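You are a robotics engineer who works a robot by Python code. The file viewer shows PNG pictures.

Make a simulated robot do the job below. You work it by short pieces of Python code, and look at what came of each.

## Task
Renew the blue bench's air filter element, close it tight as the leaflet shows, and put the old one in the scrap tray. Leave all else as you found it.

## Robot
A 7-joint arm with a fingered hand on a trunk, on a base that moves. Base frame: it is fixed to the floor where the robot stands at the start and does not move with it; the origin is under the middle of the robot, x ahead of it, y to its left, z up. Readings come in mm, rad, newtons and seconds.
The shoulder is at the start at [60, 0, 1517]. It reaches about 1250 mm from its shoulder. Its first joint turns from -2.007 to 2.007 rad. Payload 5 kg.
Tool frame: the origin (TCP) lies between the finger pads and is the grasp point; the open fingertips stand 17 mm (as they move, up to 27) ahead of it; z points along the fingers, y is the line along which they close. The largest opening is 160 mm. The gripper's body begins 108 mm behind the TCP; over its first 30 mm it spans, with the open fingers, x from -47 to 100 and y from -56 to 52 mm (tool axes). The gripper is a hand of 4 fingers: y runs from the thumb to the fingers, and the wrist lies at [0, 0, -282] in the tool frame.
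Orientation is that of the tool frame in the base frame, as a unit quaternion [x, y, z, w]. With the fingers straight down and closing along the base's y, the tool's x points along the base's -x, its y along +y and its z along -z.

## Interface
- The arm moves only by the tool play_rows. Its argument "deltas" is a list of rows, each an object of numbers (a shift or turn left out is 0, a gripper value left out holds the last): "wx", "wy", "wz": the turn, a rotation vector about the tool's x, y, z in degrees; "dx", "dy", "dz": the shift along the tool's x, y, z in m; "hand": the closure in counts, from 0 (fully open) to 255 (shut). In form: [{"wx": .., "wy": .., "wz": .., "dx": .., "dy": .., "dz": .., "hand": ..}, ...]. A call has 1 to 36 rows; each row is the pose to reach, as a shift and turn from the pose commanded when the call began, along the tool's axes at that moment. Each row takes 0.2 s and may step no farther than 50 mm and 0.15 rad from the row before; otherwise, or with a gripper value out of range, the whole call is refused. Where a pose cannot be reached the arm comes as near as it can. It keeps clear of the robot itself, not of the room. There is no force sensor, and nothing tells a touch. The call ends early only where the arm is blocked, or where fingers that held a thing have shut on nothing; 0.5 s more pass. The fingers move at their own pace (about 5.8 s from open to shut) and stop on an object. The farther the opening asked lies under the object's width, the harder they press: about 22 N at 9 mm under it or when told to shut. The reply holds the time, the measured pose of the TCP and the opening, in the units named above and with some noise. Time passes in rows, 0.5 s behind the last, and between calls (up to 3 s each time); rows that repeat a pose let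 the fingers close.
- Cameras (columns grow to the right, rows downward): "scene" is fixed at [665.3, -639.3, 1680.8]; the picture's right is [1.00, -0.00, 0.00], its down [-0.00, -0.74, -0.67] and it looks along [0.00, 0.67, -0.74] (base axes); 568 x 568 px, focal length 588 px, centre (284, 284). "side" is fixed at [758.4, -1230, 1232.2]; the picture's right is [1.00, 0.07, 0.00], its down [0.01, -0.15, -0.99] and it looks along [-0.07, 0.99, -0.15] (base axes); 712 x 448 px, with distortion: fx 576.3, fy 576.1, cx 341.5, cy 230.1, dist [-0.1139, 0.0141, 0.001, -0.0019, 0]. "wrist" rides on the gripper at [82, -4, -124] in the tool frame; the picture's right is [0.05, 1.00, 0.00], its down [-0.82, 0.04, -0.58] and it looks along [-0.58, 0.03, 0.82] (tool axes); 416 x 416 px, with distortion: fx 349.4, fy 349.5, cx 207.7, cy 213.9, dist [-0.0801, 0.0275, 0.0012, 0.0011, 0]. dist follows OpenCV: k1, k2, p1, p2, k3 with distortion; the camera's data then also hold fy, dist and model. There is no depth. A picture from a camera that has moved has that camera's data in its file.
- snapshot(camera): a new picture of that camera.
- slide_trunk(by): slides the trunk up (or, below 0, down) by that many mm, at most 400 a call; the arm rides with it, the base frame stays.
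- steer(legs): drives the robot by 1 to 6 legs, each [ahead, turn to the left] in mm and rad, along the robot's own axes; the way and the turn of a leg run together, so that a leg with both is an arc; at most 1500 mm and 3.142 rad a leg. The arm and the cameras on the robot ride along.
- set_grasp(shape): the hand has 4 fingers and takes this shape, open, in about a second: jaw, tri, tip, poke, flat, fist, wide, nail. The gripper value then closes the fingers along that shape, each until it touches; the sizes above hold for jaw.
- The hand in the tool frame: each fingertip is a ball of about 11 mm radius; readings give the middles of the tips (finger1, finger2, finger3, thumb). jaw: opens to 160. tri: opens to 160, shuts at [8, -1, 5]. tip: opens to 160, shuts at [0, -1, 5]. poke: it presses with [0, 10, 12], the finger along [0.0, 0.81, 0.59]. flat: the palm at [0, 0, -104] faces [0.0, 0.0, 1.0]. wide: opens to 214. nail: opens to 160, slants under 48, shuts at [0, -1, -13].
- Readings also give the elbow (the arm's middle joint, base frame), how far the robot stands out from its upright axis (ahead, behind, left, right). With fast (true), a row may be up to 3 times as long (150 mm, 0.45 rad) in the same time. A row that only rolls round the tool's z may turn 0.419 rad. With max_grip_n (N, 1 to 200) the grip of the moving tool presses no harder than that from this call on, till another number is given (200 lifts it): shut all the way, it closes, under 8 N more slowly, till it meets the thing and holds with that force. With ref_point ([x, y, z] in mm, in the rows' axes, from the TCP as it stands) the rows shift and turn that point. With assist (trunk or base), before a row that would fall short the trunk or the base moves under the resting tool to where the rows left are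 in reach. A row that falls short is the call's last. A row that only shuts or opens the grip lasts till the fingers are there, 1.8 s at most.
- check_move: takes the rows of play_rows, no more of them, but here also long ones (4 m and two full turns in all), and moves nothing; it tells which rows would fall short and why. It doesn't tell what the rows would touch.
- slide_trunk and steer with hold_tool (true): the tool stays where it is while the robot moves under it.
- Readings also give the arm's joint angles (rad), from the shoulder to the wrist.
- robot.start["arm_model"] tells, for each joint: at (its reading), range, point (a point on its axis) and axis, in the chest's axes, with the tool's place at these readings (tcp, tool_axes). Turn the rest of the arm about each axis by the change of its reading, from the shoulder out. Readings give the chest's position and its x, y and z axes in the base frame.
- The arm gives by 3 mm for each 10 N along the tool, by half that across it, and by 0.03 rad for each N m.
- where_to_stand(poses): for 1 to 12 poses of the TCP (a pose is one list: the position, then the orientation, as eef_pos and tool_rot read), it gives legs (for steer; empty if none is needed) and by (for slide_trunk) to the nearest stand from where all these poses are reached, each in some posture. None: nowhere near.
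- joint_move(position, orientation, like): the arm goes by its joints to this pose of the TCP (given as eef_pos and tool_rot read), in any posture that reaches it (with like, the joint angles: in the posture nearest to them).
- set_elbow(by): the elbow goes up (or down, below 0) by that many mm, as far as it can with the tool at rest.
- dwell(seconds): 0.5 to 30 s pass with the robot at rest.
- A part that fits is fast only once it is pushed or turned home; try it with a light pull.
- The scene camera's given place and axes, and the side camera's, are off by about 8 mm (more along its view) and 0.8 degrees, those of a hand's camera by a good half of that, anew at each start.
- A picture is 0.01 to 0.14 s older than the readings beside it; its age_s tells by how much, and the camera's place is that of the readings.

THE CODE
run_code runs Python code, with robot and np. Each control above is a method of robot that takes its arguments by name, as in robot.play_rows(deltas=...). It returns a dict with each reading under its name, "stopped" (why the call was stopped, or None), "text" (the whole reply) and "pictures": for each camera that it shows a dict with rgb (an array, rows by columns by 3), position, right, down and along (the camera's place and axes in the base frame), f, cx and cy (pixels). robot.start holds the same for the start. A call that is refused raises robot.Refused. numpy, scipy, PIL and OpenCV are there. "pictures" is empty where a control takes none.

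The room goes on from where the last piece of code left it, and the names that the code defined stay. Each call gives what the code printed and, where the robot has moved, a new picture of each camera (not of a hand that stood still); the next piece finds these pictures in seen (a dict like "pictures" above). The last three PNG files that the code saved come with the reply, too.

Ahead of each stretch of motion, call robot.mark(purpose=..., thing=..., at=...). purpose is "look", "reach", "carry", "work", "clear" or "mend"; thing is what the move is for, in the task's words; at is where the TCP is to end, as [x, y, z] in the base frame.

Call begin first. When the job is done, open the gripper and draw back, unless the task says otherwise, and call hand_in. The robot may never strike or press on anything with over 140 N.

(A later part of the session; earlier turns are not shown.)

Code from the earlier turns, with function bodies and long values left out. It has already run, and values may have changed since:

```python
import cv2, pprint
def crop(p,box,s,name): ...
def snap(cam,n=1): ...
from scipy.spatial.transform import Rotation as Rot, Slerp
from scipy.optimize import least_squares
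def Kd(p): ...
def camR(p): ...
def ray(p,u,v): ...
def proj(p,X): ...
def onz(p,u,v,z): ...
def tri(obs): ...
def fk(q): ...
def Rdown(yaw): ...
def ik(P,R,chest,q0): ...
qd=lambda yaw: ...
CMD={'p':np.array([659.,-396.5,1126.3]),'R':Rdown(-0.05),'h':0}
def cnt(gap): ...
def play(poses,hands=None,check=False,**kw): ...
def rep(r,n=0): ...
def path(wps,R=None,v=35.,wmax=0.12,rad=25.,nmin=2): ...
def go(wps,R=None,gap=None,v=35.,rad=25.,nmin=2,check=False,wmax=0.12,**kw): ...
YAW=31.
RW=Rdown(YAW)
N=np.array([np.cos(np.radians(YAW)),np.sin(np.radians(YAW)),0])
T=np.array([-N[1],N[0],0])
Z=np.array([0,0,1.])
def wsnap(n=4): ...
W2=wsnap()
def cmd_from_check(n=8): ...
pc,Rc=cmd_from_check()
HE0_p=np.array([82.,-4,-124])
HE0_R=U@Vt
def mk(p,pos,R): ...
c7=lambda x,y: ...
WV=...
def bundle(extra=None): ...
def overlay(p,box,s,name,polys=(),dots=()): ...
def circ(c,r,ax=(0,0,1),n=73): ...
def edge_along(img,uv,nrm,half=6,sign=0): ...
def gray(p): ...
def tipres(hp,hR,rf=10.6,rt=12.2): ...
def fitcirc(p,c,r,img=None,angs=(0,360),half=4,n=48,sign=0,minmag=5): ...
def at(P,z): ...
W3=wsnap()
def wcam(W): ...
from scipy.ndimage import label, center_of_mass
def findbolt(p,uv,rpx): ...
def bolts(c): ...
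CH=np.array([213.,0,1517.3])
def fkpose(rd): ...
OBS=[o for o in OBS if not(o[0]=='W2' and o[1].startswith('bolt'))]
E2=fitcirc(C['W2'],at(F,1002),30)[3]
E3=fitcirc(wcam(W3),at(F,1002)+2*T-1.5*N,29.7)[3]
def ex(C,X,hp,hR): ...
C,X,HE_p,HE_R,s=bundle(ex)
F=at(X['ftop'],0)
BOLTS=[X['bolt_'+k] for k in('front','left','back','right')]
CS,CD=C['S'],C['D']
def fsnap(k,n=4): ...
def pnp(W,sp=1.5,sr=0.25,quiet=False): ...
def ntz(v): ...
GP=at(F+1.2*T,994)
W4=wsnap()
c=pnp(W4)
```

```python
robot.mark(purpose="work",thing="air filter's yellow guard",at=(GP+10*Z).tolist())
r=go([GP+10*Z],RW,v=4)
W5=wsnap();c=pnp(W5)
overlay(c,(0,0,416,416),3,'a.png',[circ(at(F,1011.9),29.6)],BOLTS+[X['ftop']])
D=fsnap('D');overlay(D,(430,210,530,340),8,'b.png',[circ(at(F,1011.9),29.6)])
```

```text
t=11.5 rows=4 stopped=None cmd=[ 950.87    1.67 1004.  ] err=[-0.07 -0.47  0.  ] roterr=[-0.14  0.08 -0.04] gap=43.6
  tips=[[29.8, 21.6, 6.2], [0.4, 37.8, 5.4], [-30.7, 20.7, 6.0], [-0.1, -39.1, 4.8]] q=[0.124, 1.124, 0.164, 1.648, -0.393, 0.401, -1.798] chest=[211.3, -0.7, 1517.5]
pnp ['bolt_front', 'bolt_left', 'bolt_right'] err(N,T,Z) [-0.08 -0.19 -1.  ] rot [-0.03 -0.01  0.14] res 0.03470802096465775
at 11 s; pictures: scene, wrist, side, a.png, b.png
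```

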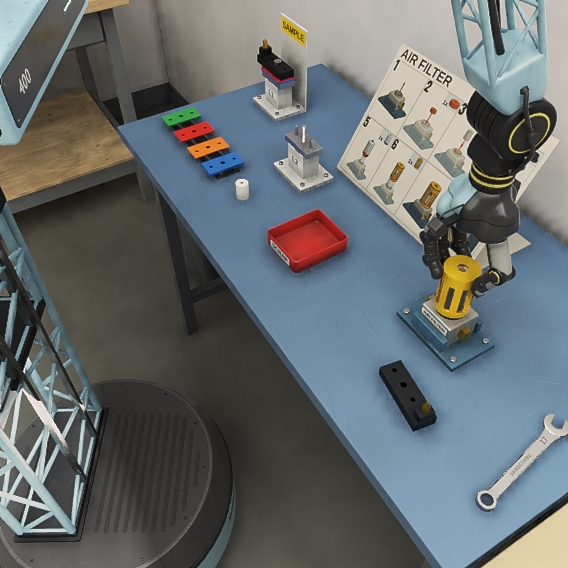

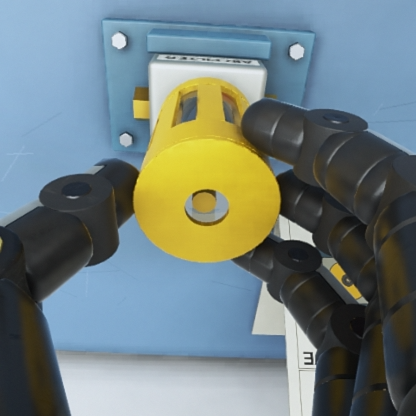

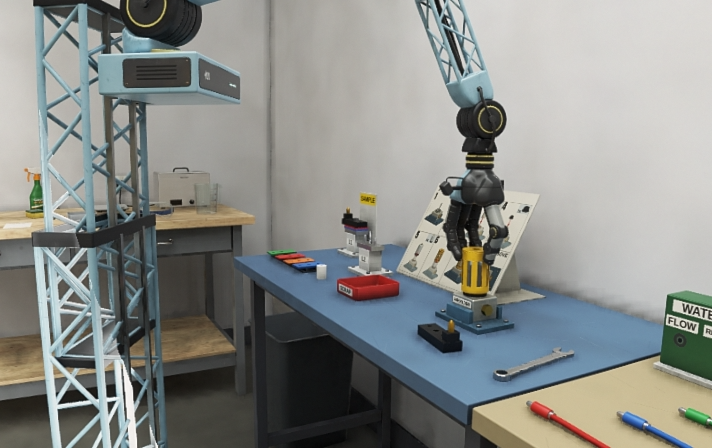

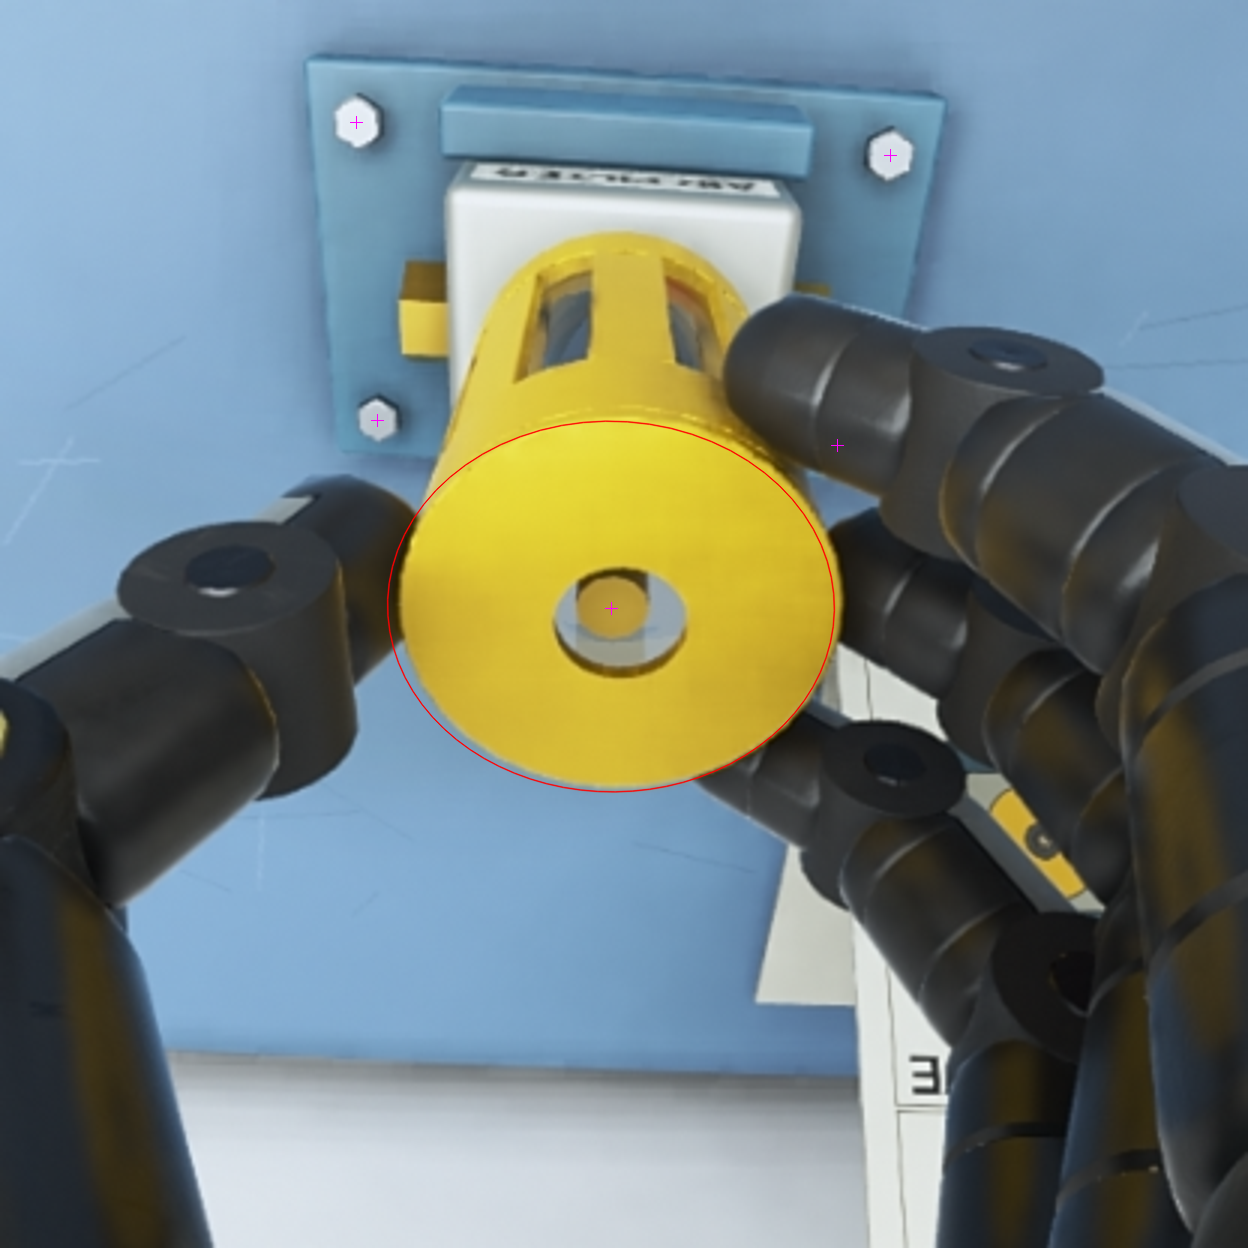

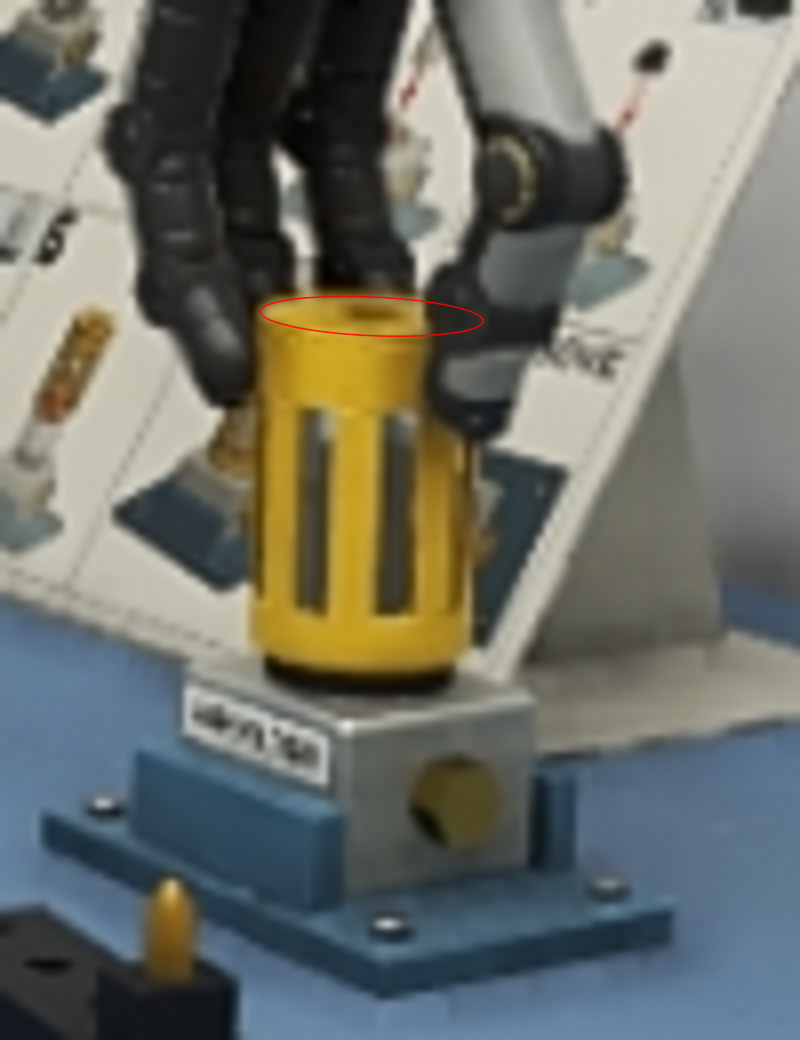

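```python
c3=pnp(W3);c2=C['W2']
for z in (905,907,909,911):
    out=[]
    for c in (c2,c3):
        E=fitcirc(c,at(F,z),29.6,angs=(130,230),n=20,half=3)[3]; out.append(np.median([np.linalg.norm((onz(c,*e,z)-F)[:2]) for e in E]))
    print(z,out)
def rect(c,a,b): return np.array([c+sa*a*N+sb*b*T for sa,sb in((-1,-1),(-1,1),(1,1),(1,-1),(-1,-1))])
overlay(D,(425,270,525,340),11,'a.png',[rect(at(F,849),50,75),rect(at(F,861),50,75),rect(at(F,909),36,36)])
overlay(c2,(115,65,285,245),6,'b.png',[rect(at(F,849),50,75),rect(at(F,861),50,75),rect(at(F,909),36,36)])
for k,uv in {'trayA':(150+470/4,925/4),'trayB':(150+670/4,836/4),'trayC':(150+793/4,950/4),'trayD':(150+580/4,1050/4),'blockA':(379,367),'blockB':(401,360)}.items():
    print(k,ntz(onz(CS,*uv,877)-F))
print('edge',ntz(X['corner']-F),'leaf',ntz(X['leafBL']-F),ntz(X['leafTR']-F),'elem',ntz(X['elem_top']-F))
```

```text
pnp ['bolt_front', 'bolt_left', 'bolt_back', 'bolt_right'] err(N,T,Z) [-0.02 -0.65  0.46] rot [-0.13  0.01  0.11] res 0.03267656963924992
905 [np.float64(27.532927988036192), np.float64(28.039586251010988)]
907 [np.float64(28.051557772411968), np.float64(28.433631732577734)]
909 [np.float64(28.60006347078921), np.float64(28.83011446126882)]
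911 [np.float64(29.19248925636899), np.float64(29.259479450558583)]
trayA [-150.09  369.4   877.  ]
trayB [-25.11 373.28 877.  ]
trayC [-21.13 267.26 877.  ]
trayD [-149.8   264.24  877.  ]
blockA [-160.23  -14.48  877.  ]
blockB [-120.35  -22.63  877.  ]
edge [-271.02 -318.29  848.08] leaf [111.7  495.76 855.07] [ 260.02   75.44 1116.25] elem [-126.28  520.79  890.76]
at 11 s; pictures: a.png, b.png
```

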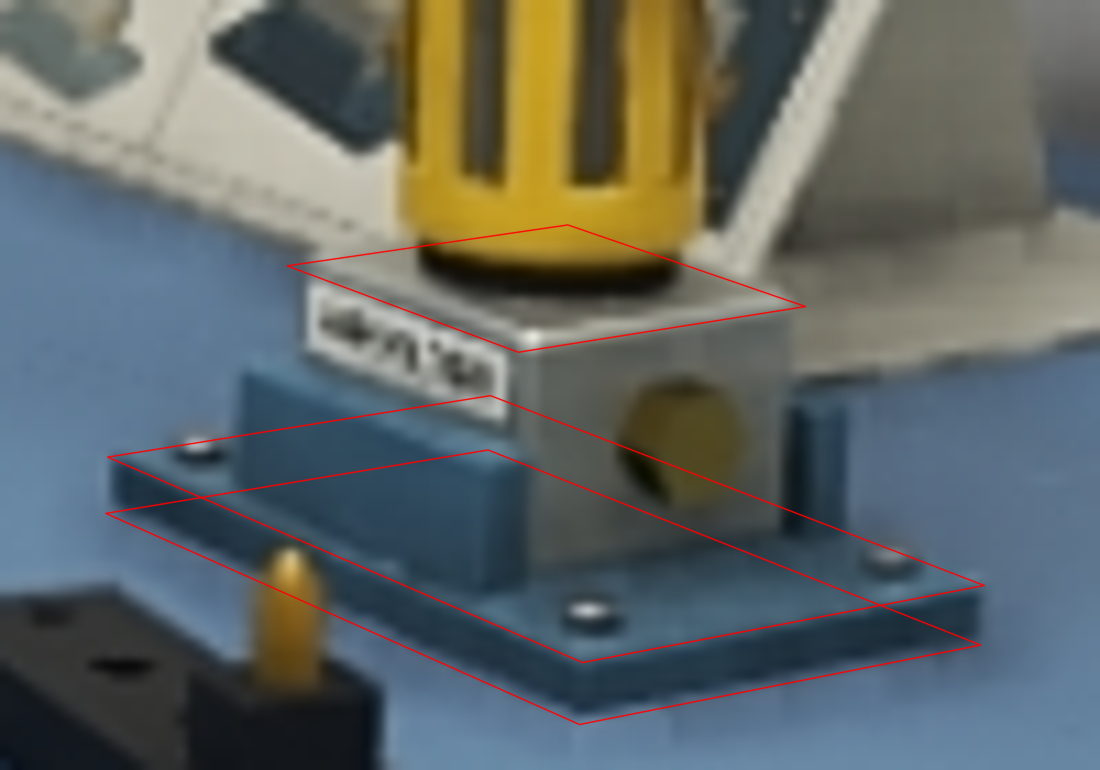

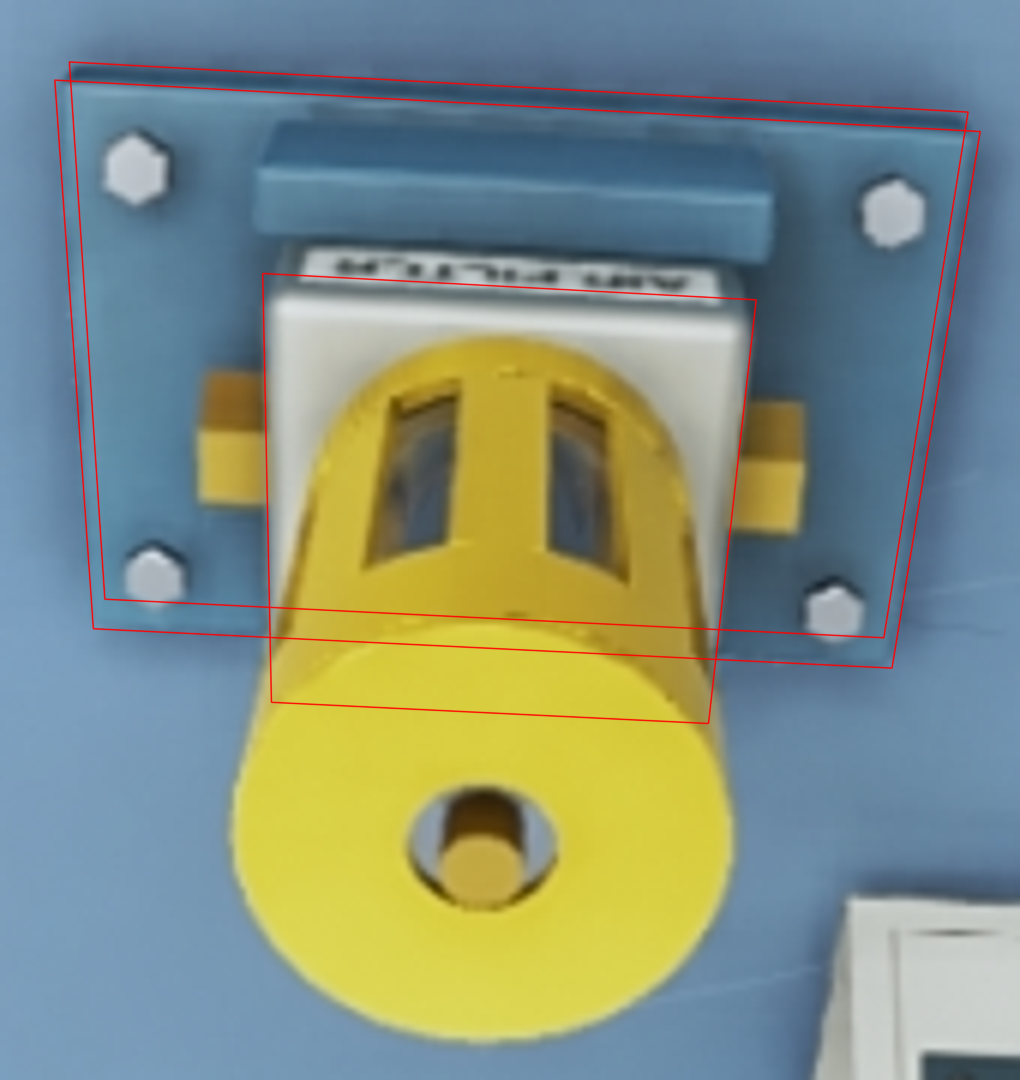

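```python
ZT=851.; ZB=912.5
PG=F+5*N+165*T
robot.mark(purpose="carry",thing="air filter's yellow guard",at=at(PG,931.7).tolist())
ps=path([at(F+0.5*T,1128),at(PG,1128),at(PG,938)],RW,v=26,rad=[28,70])
ps+=[(at(PG,934),RW),(at(PG,931.7),RW)]
print(len(ps),play(ps,check=True)['text'])
r=play(ps)
W6=wsnap();c=wcam(W6)
overlay(c,(0,0,416,416),3,'a.png',[circ(at(PG,ZT+89.4),29.6),circ(at(PG,ZT),29.6)])
D=fsnap('D');overlay(D,(400,210,530,340),8,'b.png',[circ(at(PG,ZT),29.6)])
S=fsnap('S');overlay(S,(360,200,510,380),6,'c.png',[circ(at(PG,ZT),29.6)])
```

```text
25 every row is in reach
fingertips at the last pose, as now bent (base frame): [[834.0, 148.0, 926.0], [851.0, 177.0, 926.0], [886.0, 178.0, 926.0], [891.0, 111.0, 928.0]]
t=16.9 rows=25 stopped=None cmd=[870.79 144.65 931.7 ] err=[-1.19 -0.85  0.6 ] roterr=[-0.14  0.08 -0.04] gap=43.3
  tips=[[29.8, 21.6, 6.2], [0.4, 37.8, 5.4], [-30.7, 20.7, 6.0], [-0.1, -39.1, 4.8]] q=[-0.171, 1.204, 0.077, 1.742, -0.353, 0.211, -1.566] chest=[211.2, -0.5, 1517.9]
at 17 s; pictures: scene, wrist, side, a.png, b.png, c.png
```

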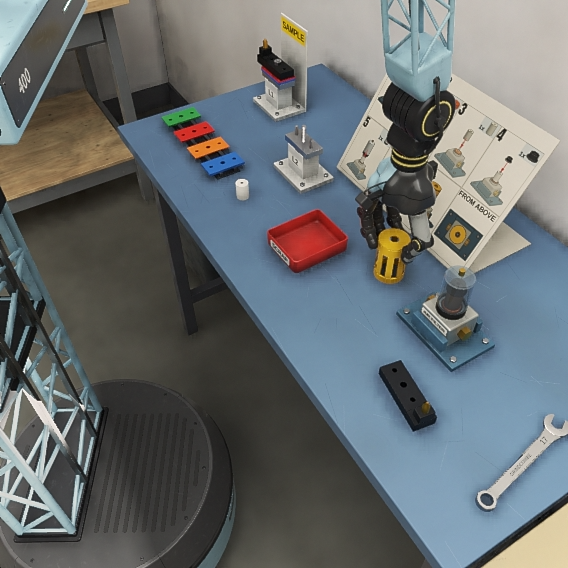

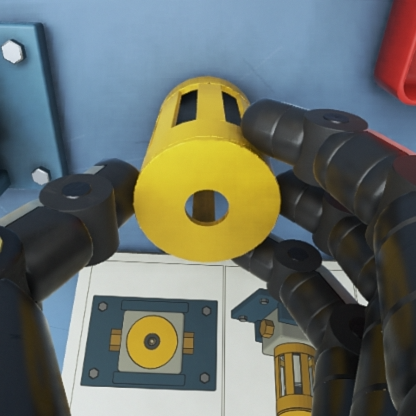

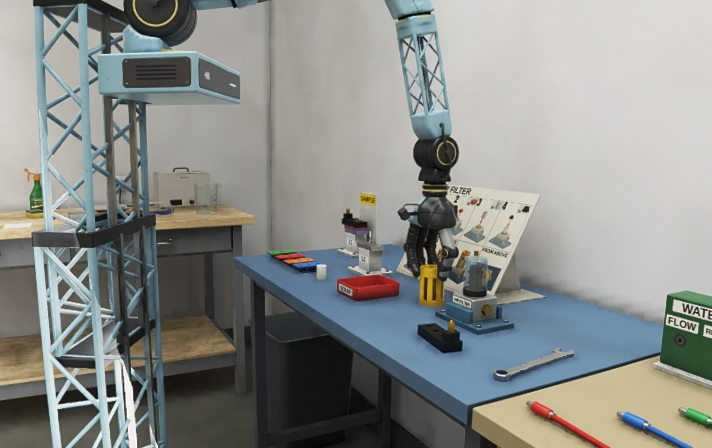

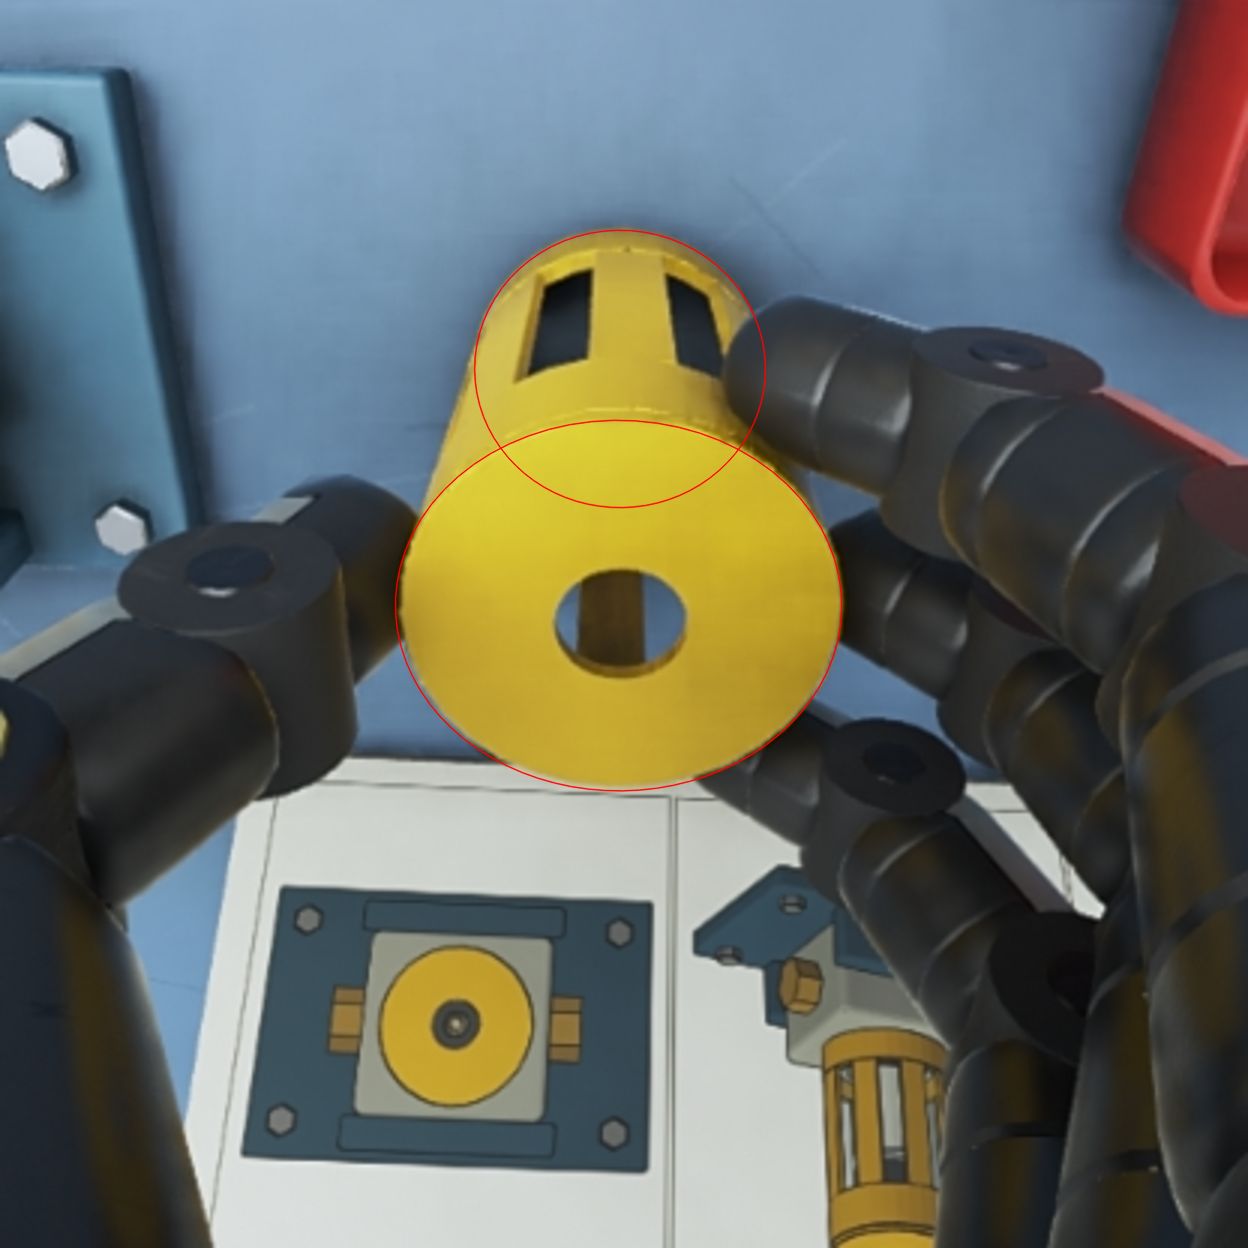

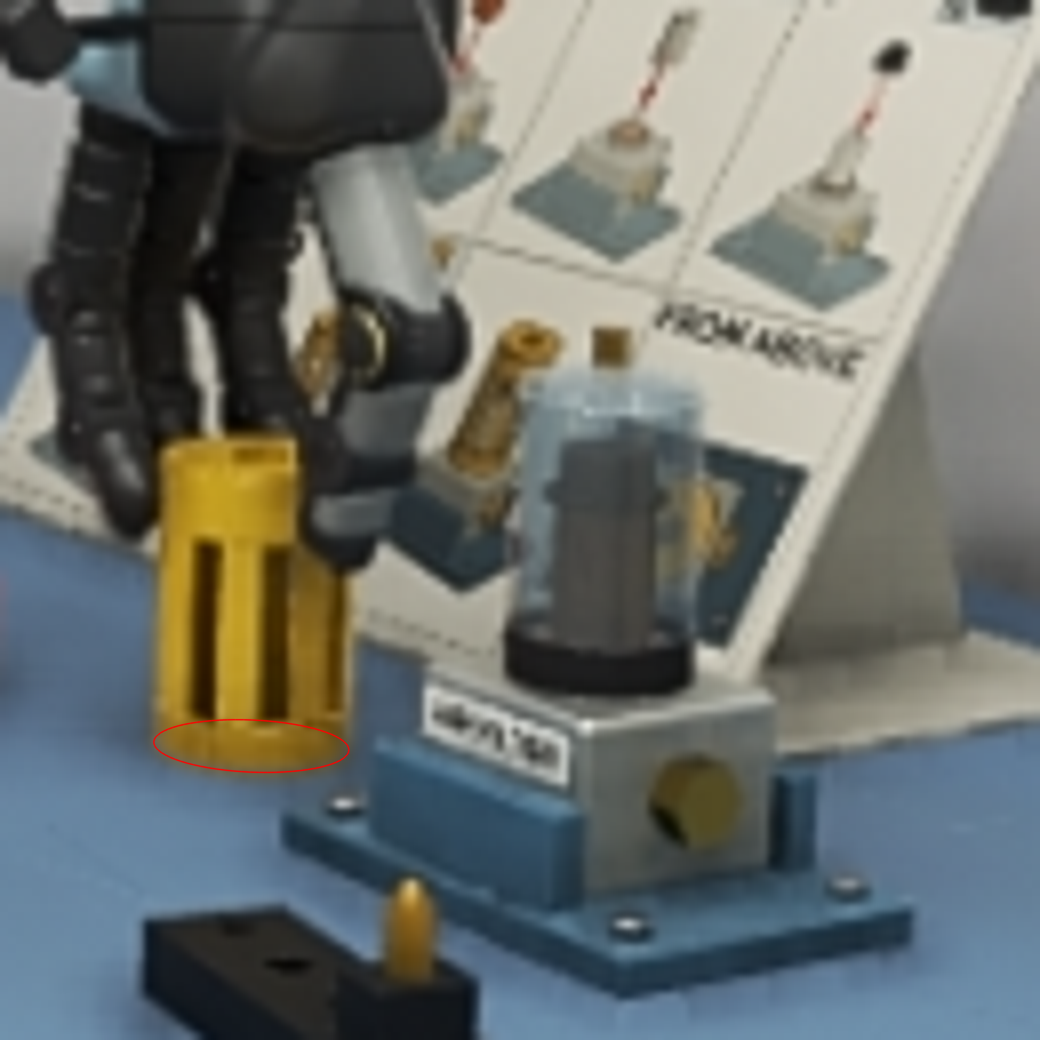

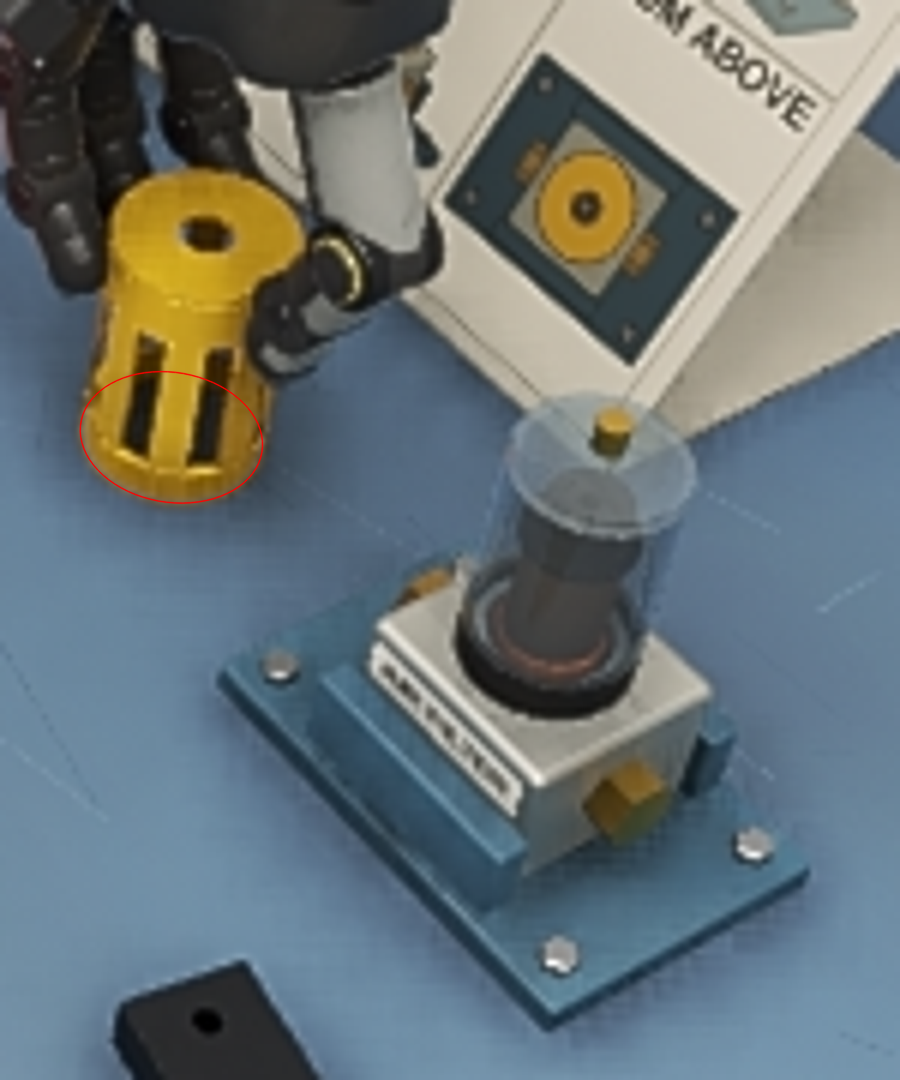

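```python
c6=pnp(W6)
robot.mark(purpose="clear",thing="air filter's yellow guard",at=at(PG,931.7).tolist())
r=play([(CMD['p'],RW)],[cnt(80)])
W7=wsnap();c=pnp(W7);print('guard',ntz(fitcirc(c,at(PG,ZT+89.4),29.6)[0]-PG),fitcirc(c,at(PG,ZT+89.4),29.6)[1:3])
if r['finger_gap']>70:
    BP=at(F+0.6*T,983)
    robot.mark(purpose="reach",thing="air filter's clear bowl",at=BP.tolist())
    r=go([at(PG,1045),at(BP,1045),BP],RW,v=34,rad=[60,25])
    W8=wsnap();c8=c=pnp(W8)
    overlay(c,(0,0,416,416),3,'a.png',[circ(at(F,995),25),circ(at(F,ZB),25.5)],BOLTS+[X['ftop']])
```

```text
pnp ['bolt_left', 'bolt_back'] err(N,T,Z) [ 0.01  0.12 -0.24] rot [0.02 0.07 0.12] res 0.02205514159205535
t=18.8 rows=1 stopped=None cmd=[870.79 144.65 931.7 ] err=[-0.89 -0.05 -0.2 ] roterr=[-0.14  0.08  0.1 ] gap=80.7
  tips=[[30.5, 50.1, 5.8], [-0.4, 51.8, 5.9], [-29.7, 50.1, 5.8], [-1.0, -53.3, 3.8]] q=[-0.173, 1.206, 0.075, 1.74, -0.353, 0.211, -1.566] chest=[211.4, -0.6, 1517.9]
pnp ['bolt_left'] err(N,T,Z) [ 0.16  0.43 -0.2 ] rot [ 0.02 -0.01 -0.  ] res 0.0022733768517593234
guard [  0.14   0.3  940.4 ] (np.float64(29.636673425287178), np.float64(0.19589674466517693))
t=21.8 rows=13 stopped=None cmd=[951.18   1.16 983.  ] err=[ 0.12 -1.06 -1.1 ] roterr=[-0.25  0.05  0.1 ] gap=79.9
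  tips=[[30.5, 50.1, 5.8], [0.0, 51.7, 6.1], [-29.7, 50.1, 5.8], [-1.0, -53.3, 3.8]] q=[0.122, 1.166, 0.161, 1.621, -0.407, 0.391, -1.789] chest=[212.0, 0.6, 1517.9]
pnp ['bolt_front', 'bolt_left', 'bolt_back', 'bolt_right'] err(N,T,Z) [ 0.92 -0.15 -0.74] rot [-0.12  0.1   0.14] res 0.12907221100159916
at 22 s; pictures: scene, wrist, side, a.png
```

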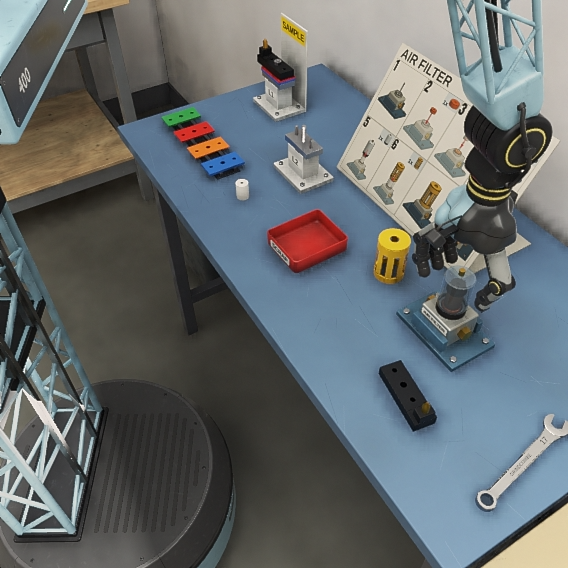

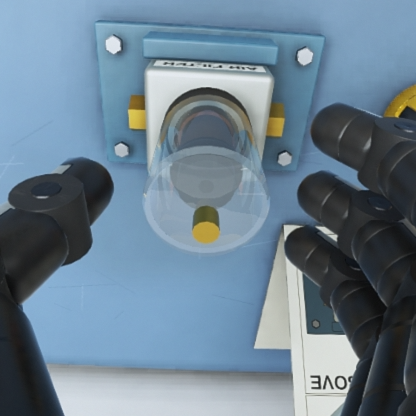

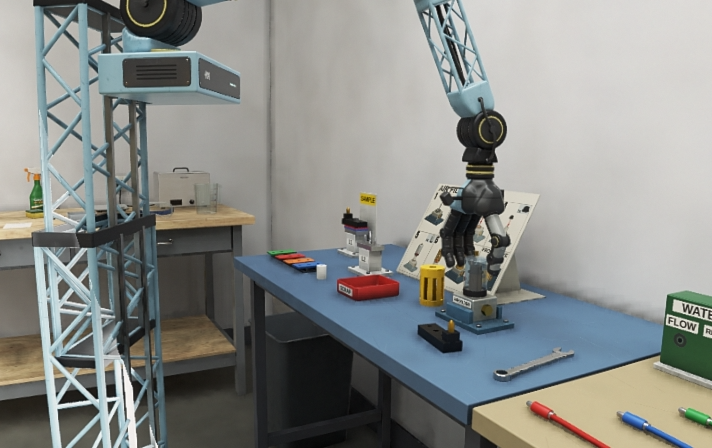

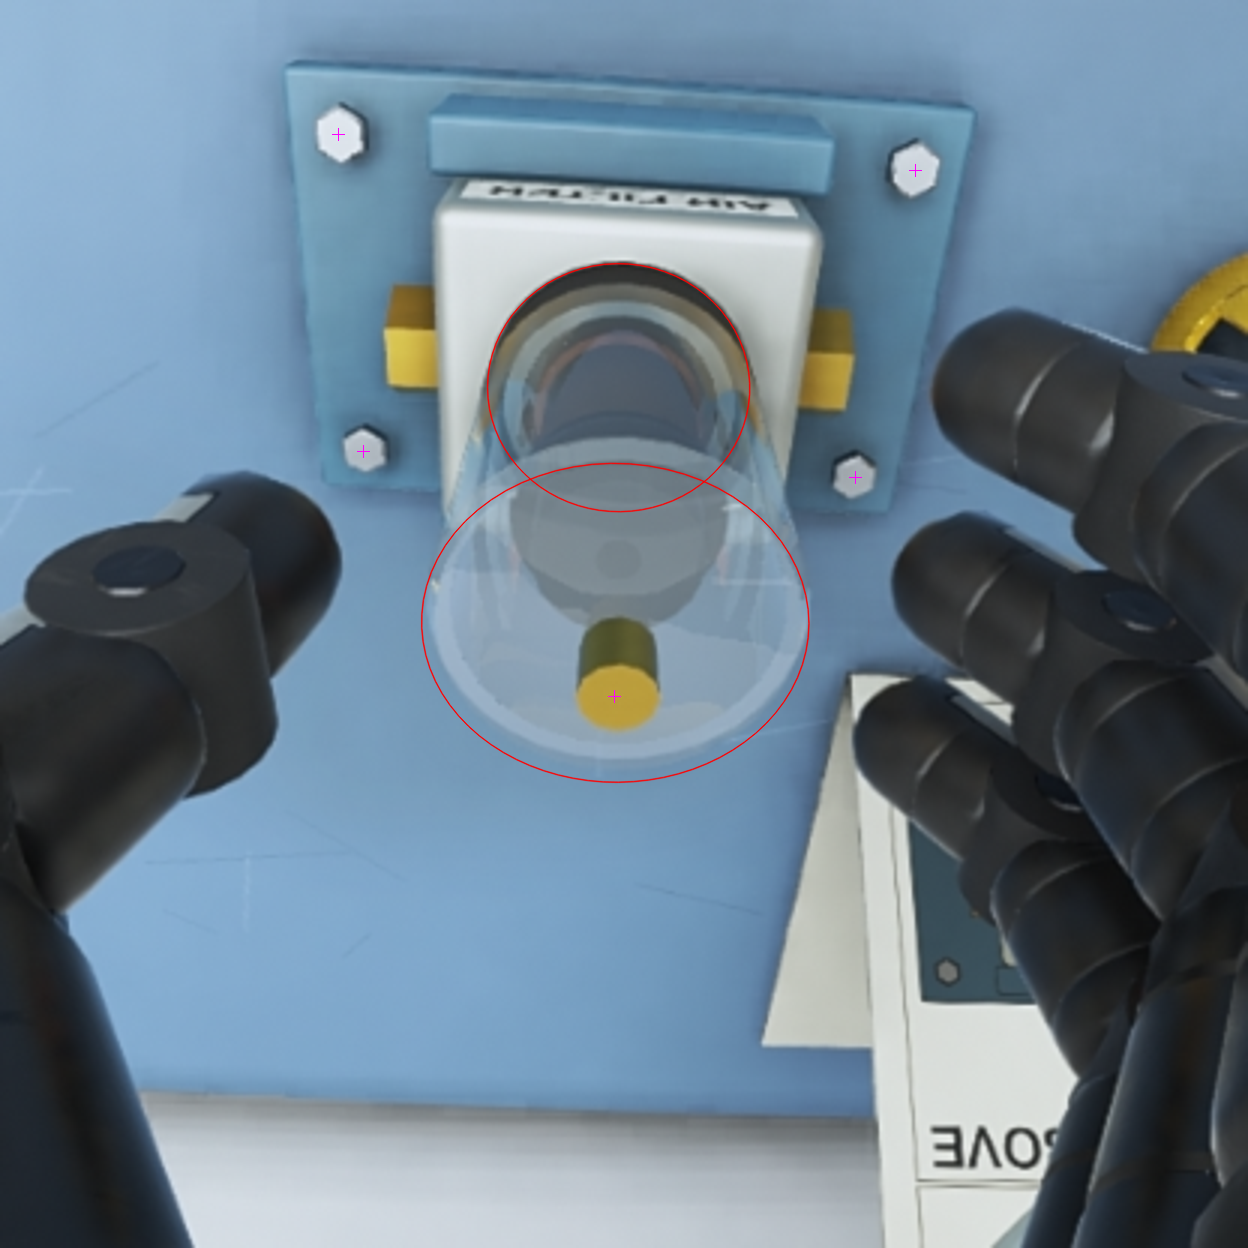

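```python
for z in (989,990,991): 
    cc,rr,e,_=fitcirc(c8,at(F,z),24.8,minmag=2);print(z,ntz(cc-F),rr,e)
D8=fsnap('D',8);S8=fsnap('S',8)
BP=at(F+0.4*T-0.4*N,982)
r=play([(BP,RW),(BP,RW)],[cnt(74),255],max_grip_n=22)
W9=wsnap();c9=pnp(W9);D9=fsnap('D',8)
overlay(c9,(0,0,416,416),3,'a.png',[circ(at(F,990),24.8),circ(at(F,ZB),25.5)],BOLTS+[X['ftop']])
robot.mark(purpose="work",thing="air filter's clear bowl",at=(BP+7*Z).tolist())
r=go([BP+7*Z],RW,v=2.5)
W10=wsnap();c=pnp(W10,sp=4)
overlay(c,(0,0,416,416),3,'b.png',[circ(at(F,990),24.8),circ(at(F,ZB),25.5)],BOLTS+[X['ftop']])
D=fsnap('D');overlay(D,(430,210,530,340),8,'c.png',[circ(at(F,ZB),25.5)])
```

```text
989 [  0.17   0.42 989.  ] 25.642619474807322 0.11614067232542702
990 [ -0.5    0.39 990.  ] 25.443176693001877 0.08755300753518824
991 [ -1.01   0.34 991.  ] 25.112342594324502 0.11205887072434528
t=25.7 rows=2 stopped=None cmd=[950.94   0.78 982.  ] err=[-0.14  0.42 -2.3 ] roterr=[-0.11 -0.03 -0.04] gap=34.0
  tips=[[30.3, 16.5, 5.9], [0.2, 32.8, 6.3], [-31.3, 12.2, 5.0], [-0.1, -34.7, 4.6]] q=[0.122, 1.168, 0.161, 1.62, -0.407, 0.389, -1.789] chest=[212.3, 0.4, 1517.7]
pnp ['bolt_front', 'bolt_left', 'bolt_right'] err(N,T,Z) [ 1.31 -0.21 -1.5 ] rot [ 0.01 -0.02  0.13] res 0.05547790120736096
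t=26.8 rows=4 stopped=None cmd=[950.94   0.78 989.  ] err=[ 0.36  0.52 -5.9 ] roterr=[-0.03  0.11 -0.04] gap=32.9
  tips=[[30.2, 16.9, 7.8], [0.2, 32.8, 6.3], [-29.9, 11.1, 6.2], [-0.1, -34.7, 4.6]] q=[0.124, 1.164, 0.162, 1.625, -0.407, 0.389, -1.789] chest=[213.0, 0.9, 1517.3]
pnp ['bolt_front', 'bolt_left', 'bolt_right'] err(N,T,Z) [ 1.29  0.23 -7.24] rot [0.03 0.05 0.14] res 0.06535499007401313
at 27 s; pictures: scene, wrist, side, a.png, b.png, c.png
```

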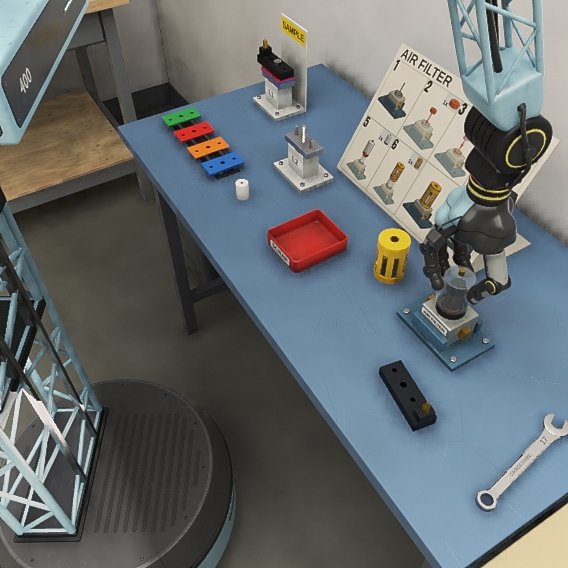

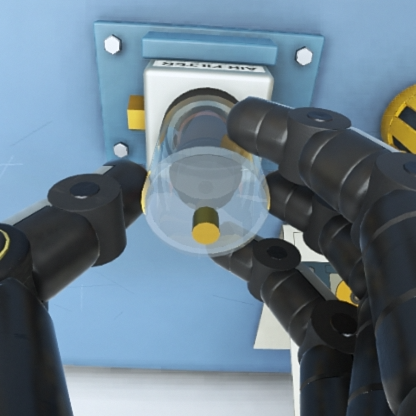

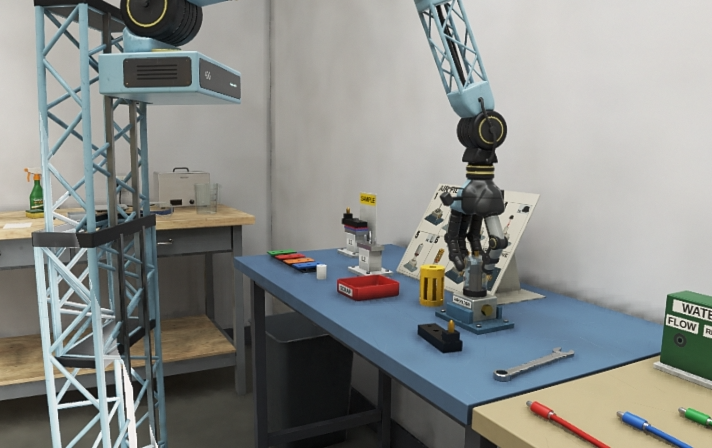

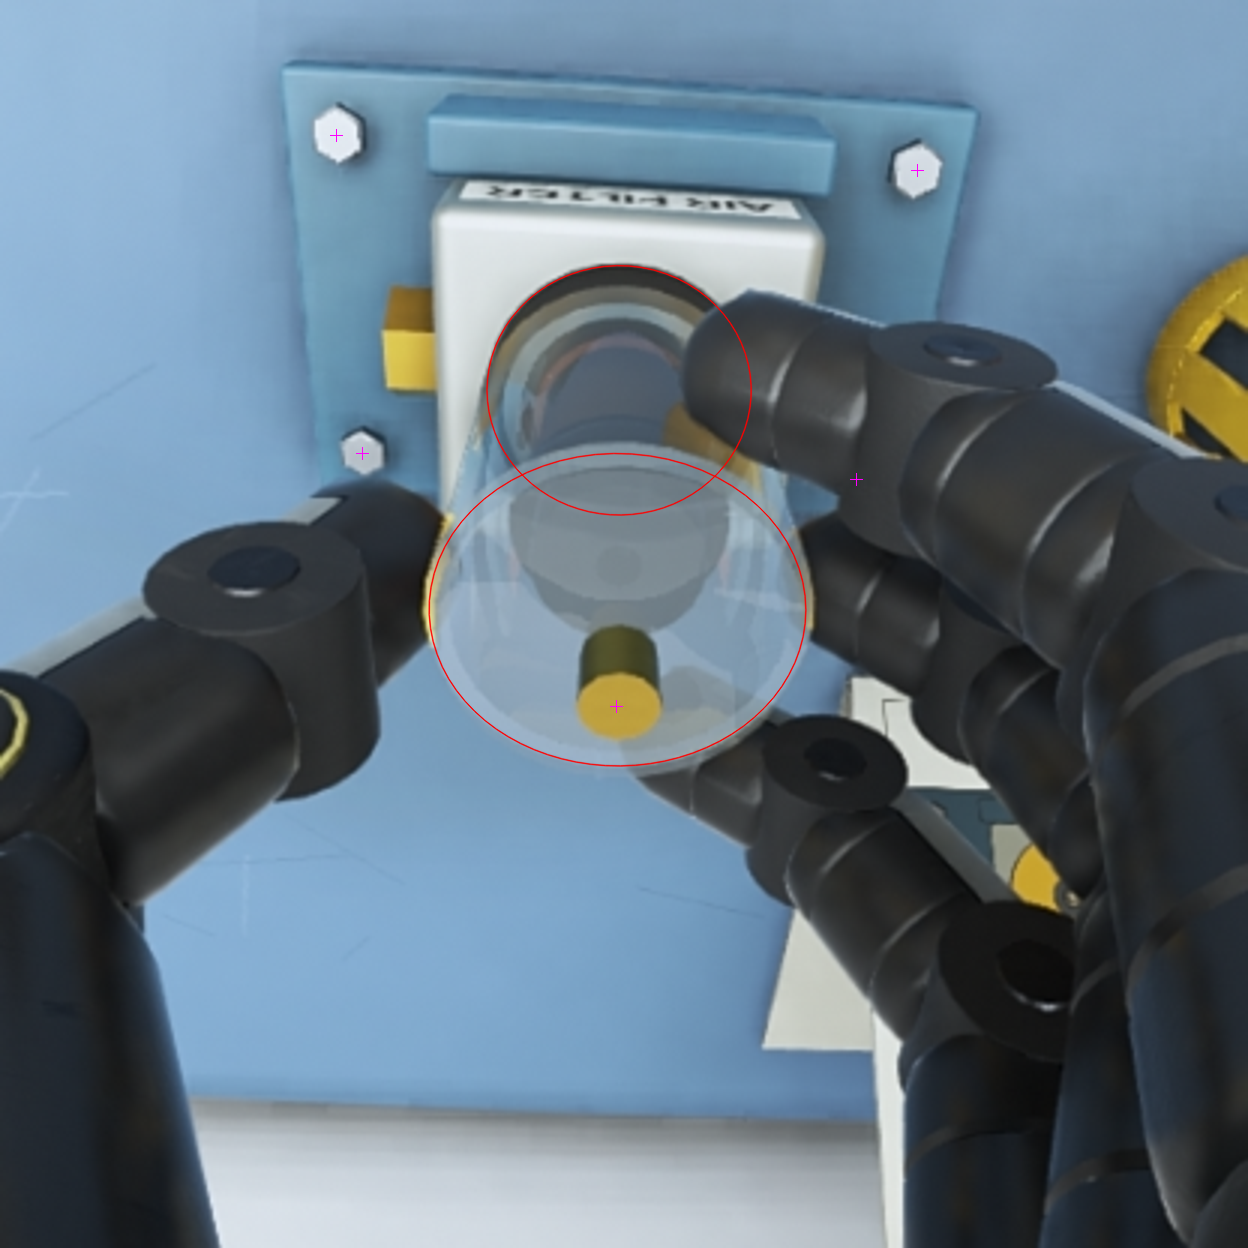

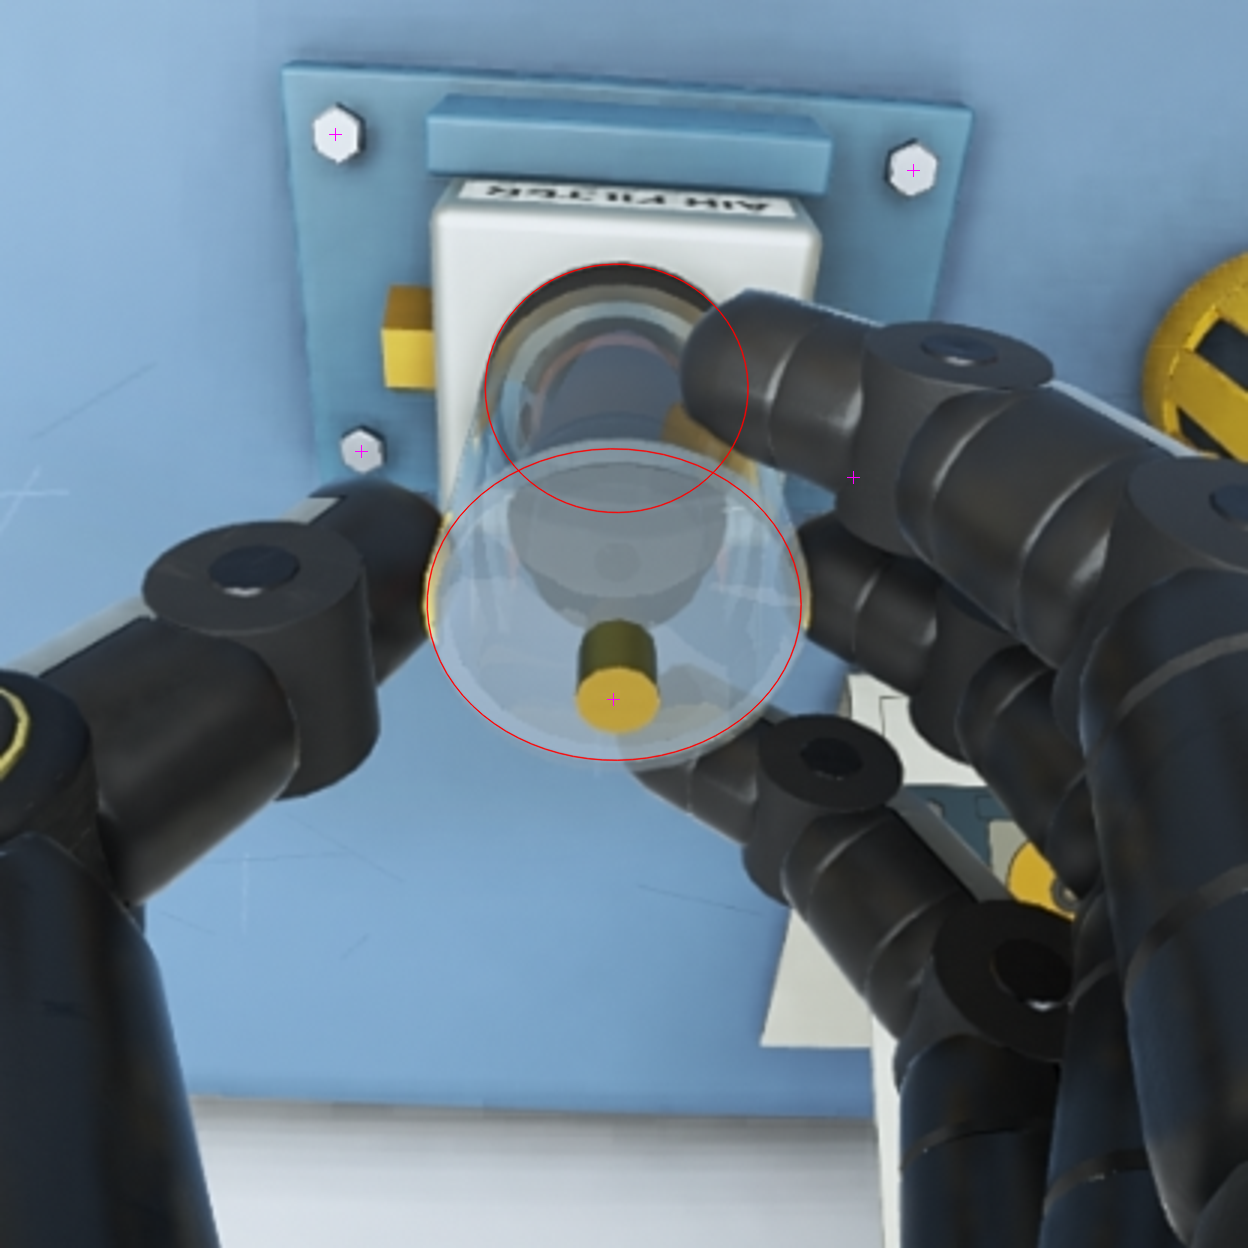

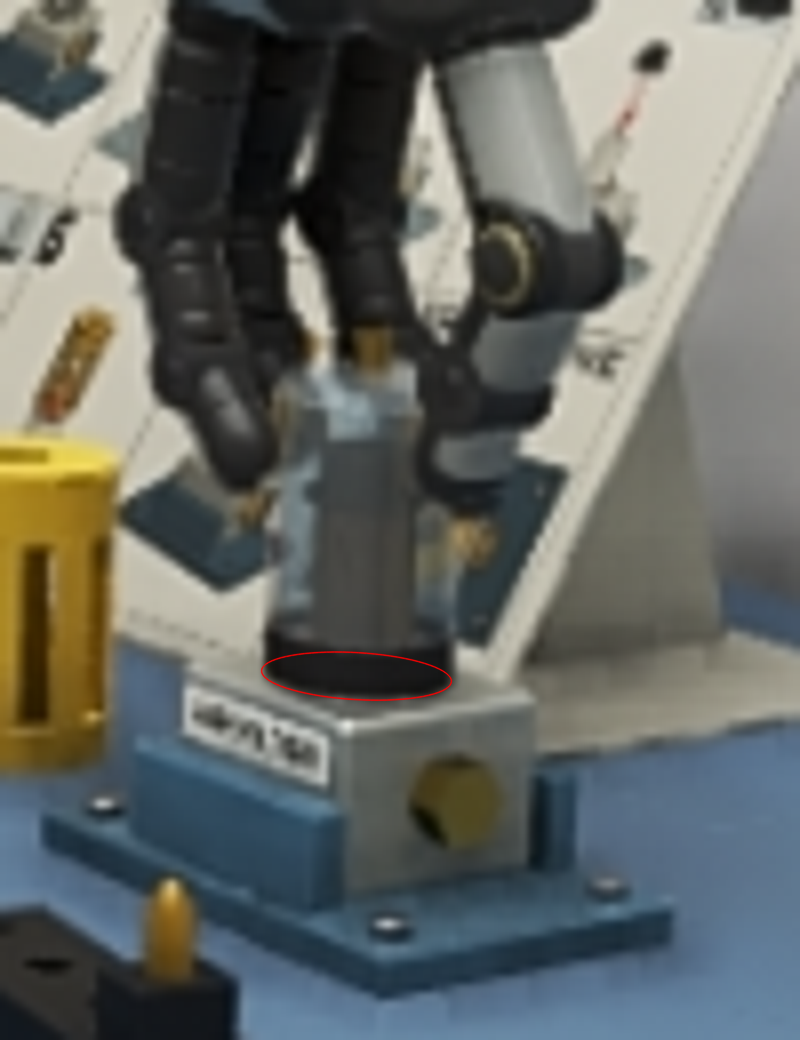

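```python
CMD['yaw']=YAW
def turn(y1,p1=None,step=14.,nmin=3):
    y0=CMD['yaw'];p0=CMD['p'];p1=p0 if p1 is None else np.array(p1,float)
    n=int(max(nmin,np.ceil(abs(y1-y0)/step)+1));sp=np.ones(n);sp[0]=sp[-1]=.5;s=np.cumsum(sp)/sp.sum()
    return [(p0+(p1-p0)*x,Rdown(y0+(y1-y0)*x)) for x in s]
robot.mark(purpose="work",thing="air filter's clear bowl",at=at(F,985).tolist())
ps=turn(YAW+60,at(F+0.2*T,985),step=10);print(play(ps,check=True)['text'])
r=play(ps);CMD['yaw']=YAW+60
W11=wsnap();c=pnp(W11,sp=4,sr=.6)
overlay(c,(0,0,416,416),3,'b.png',[circ(at(F,989.3),25.5),circ(at(F,ZB),25.5)],BOLTS+[X['ftop']])
D=fsnap('D');overlay(D,(430,210,530,340),8,'c.png',[circ(at(F,ZB),25.5)])
```

```text
every row is in reach
fingertips at the last pose, as now bent (base frame): [[935.0, -30.0, 978.0], [918.0, 0.0, 979.0], [940.0, 31.0, 979.0], [986.0, 1.0, 981.0]]
t=28.5 rows=7 stopped=None cmd=[951.39   0.82 985.  ] err=[-0.49  0.78 -3.3 ] roterr=[-0.25  0.4   0.21] gap=32.4
  tips=[[30.2, 16.9, 7.8], [0.7, 33.6, 6.2], [-29.9, 11.1, 6.2], [-0.1, -34.7, 4.6]] q=[0.262, 1.201, 0.354, 1.618, -0.785, 0.48, -2.559] chest=[212.5, 0.4, 1516.9]
pnp ['bolt_right'] err(N,T,Z) [-0.7   0.62 -0.19] rot [ 0.03  0.04 -0.01] res 0.0008371023263578081
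at 28 s; pictures: scene, wrist, side, b.png, c.png
```

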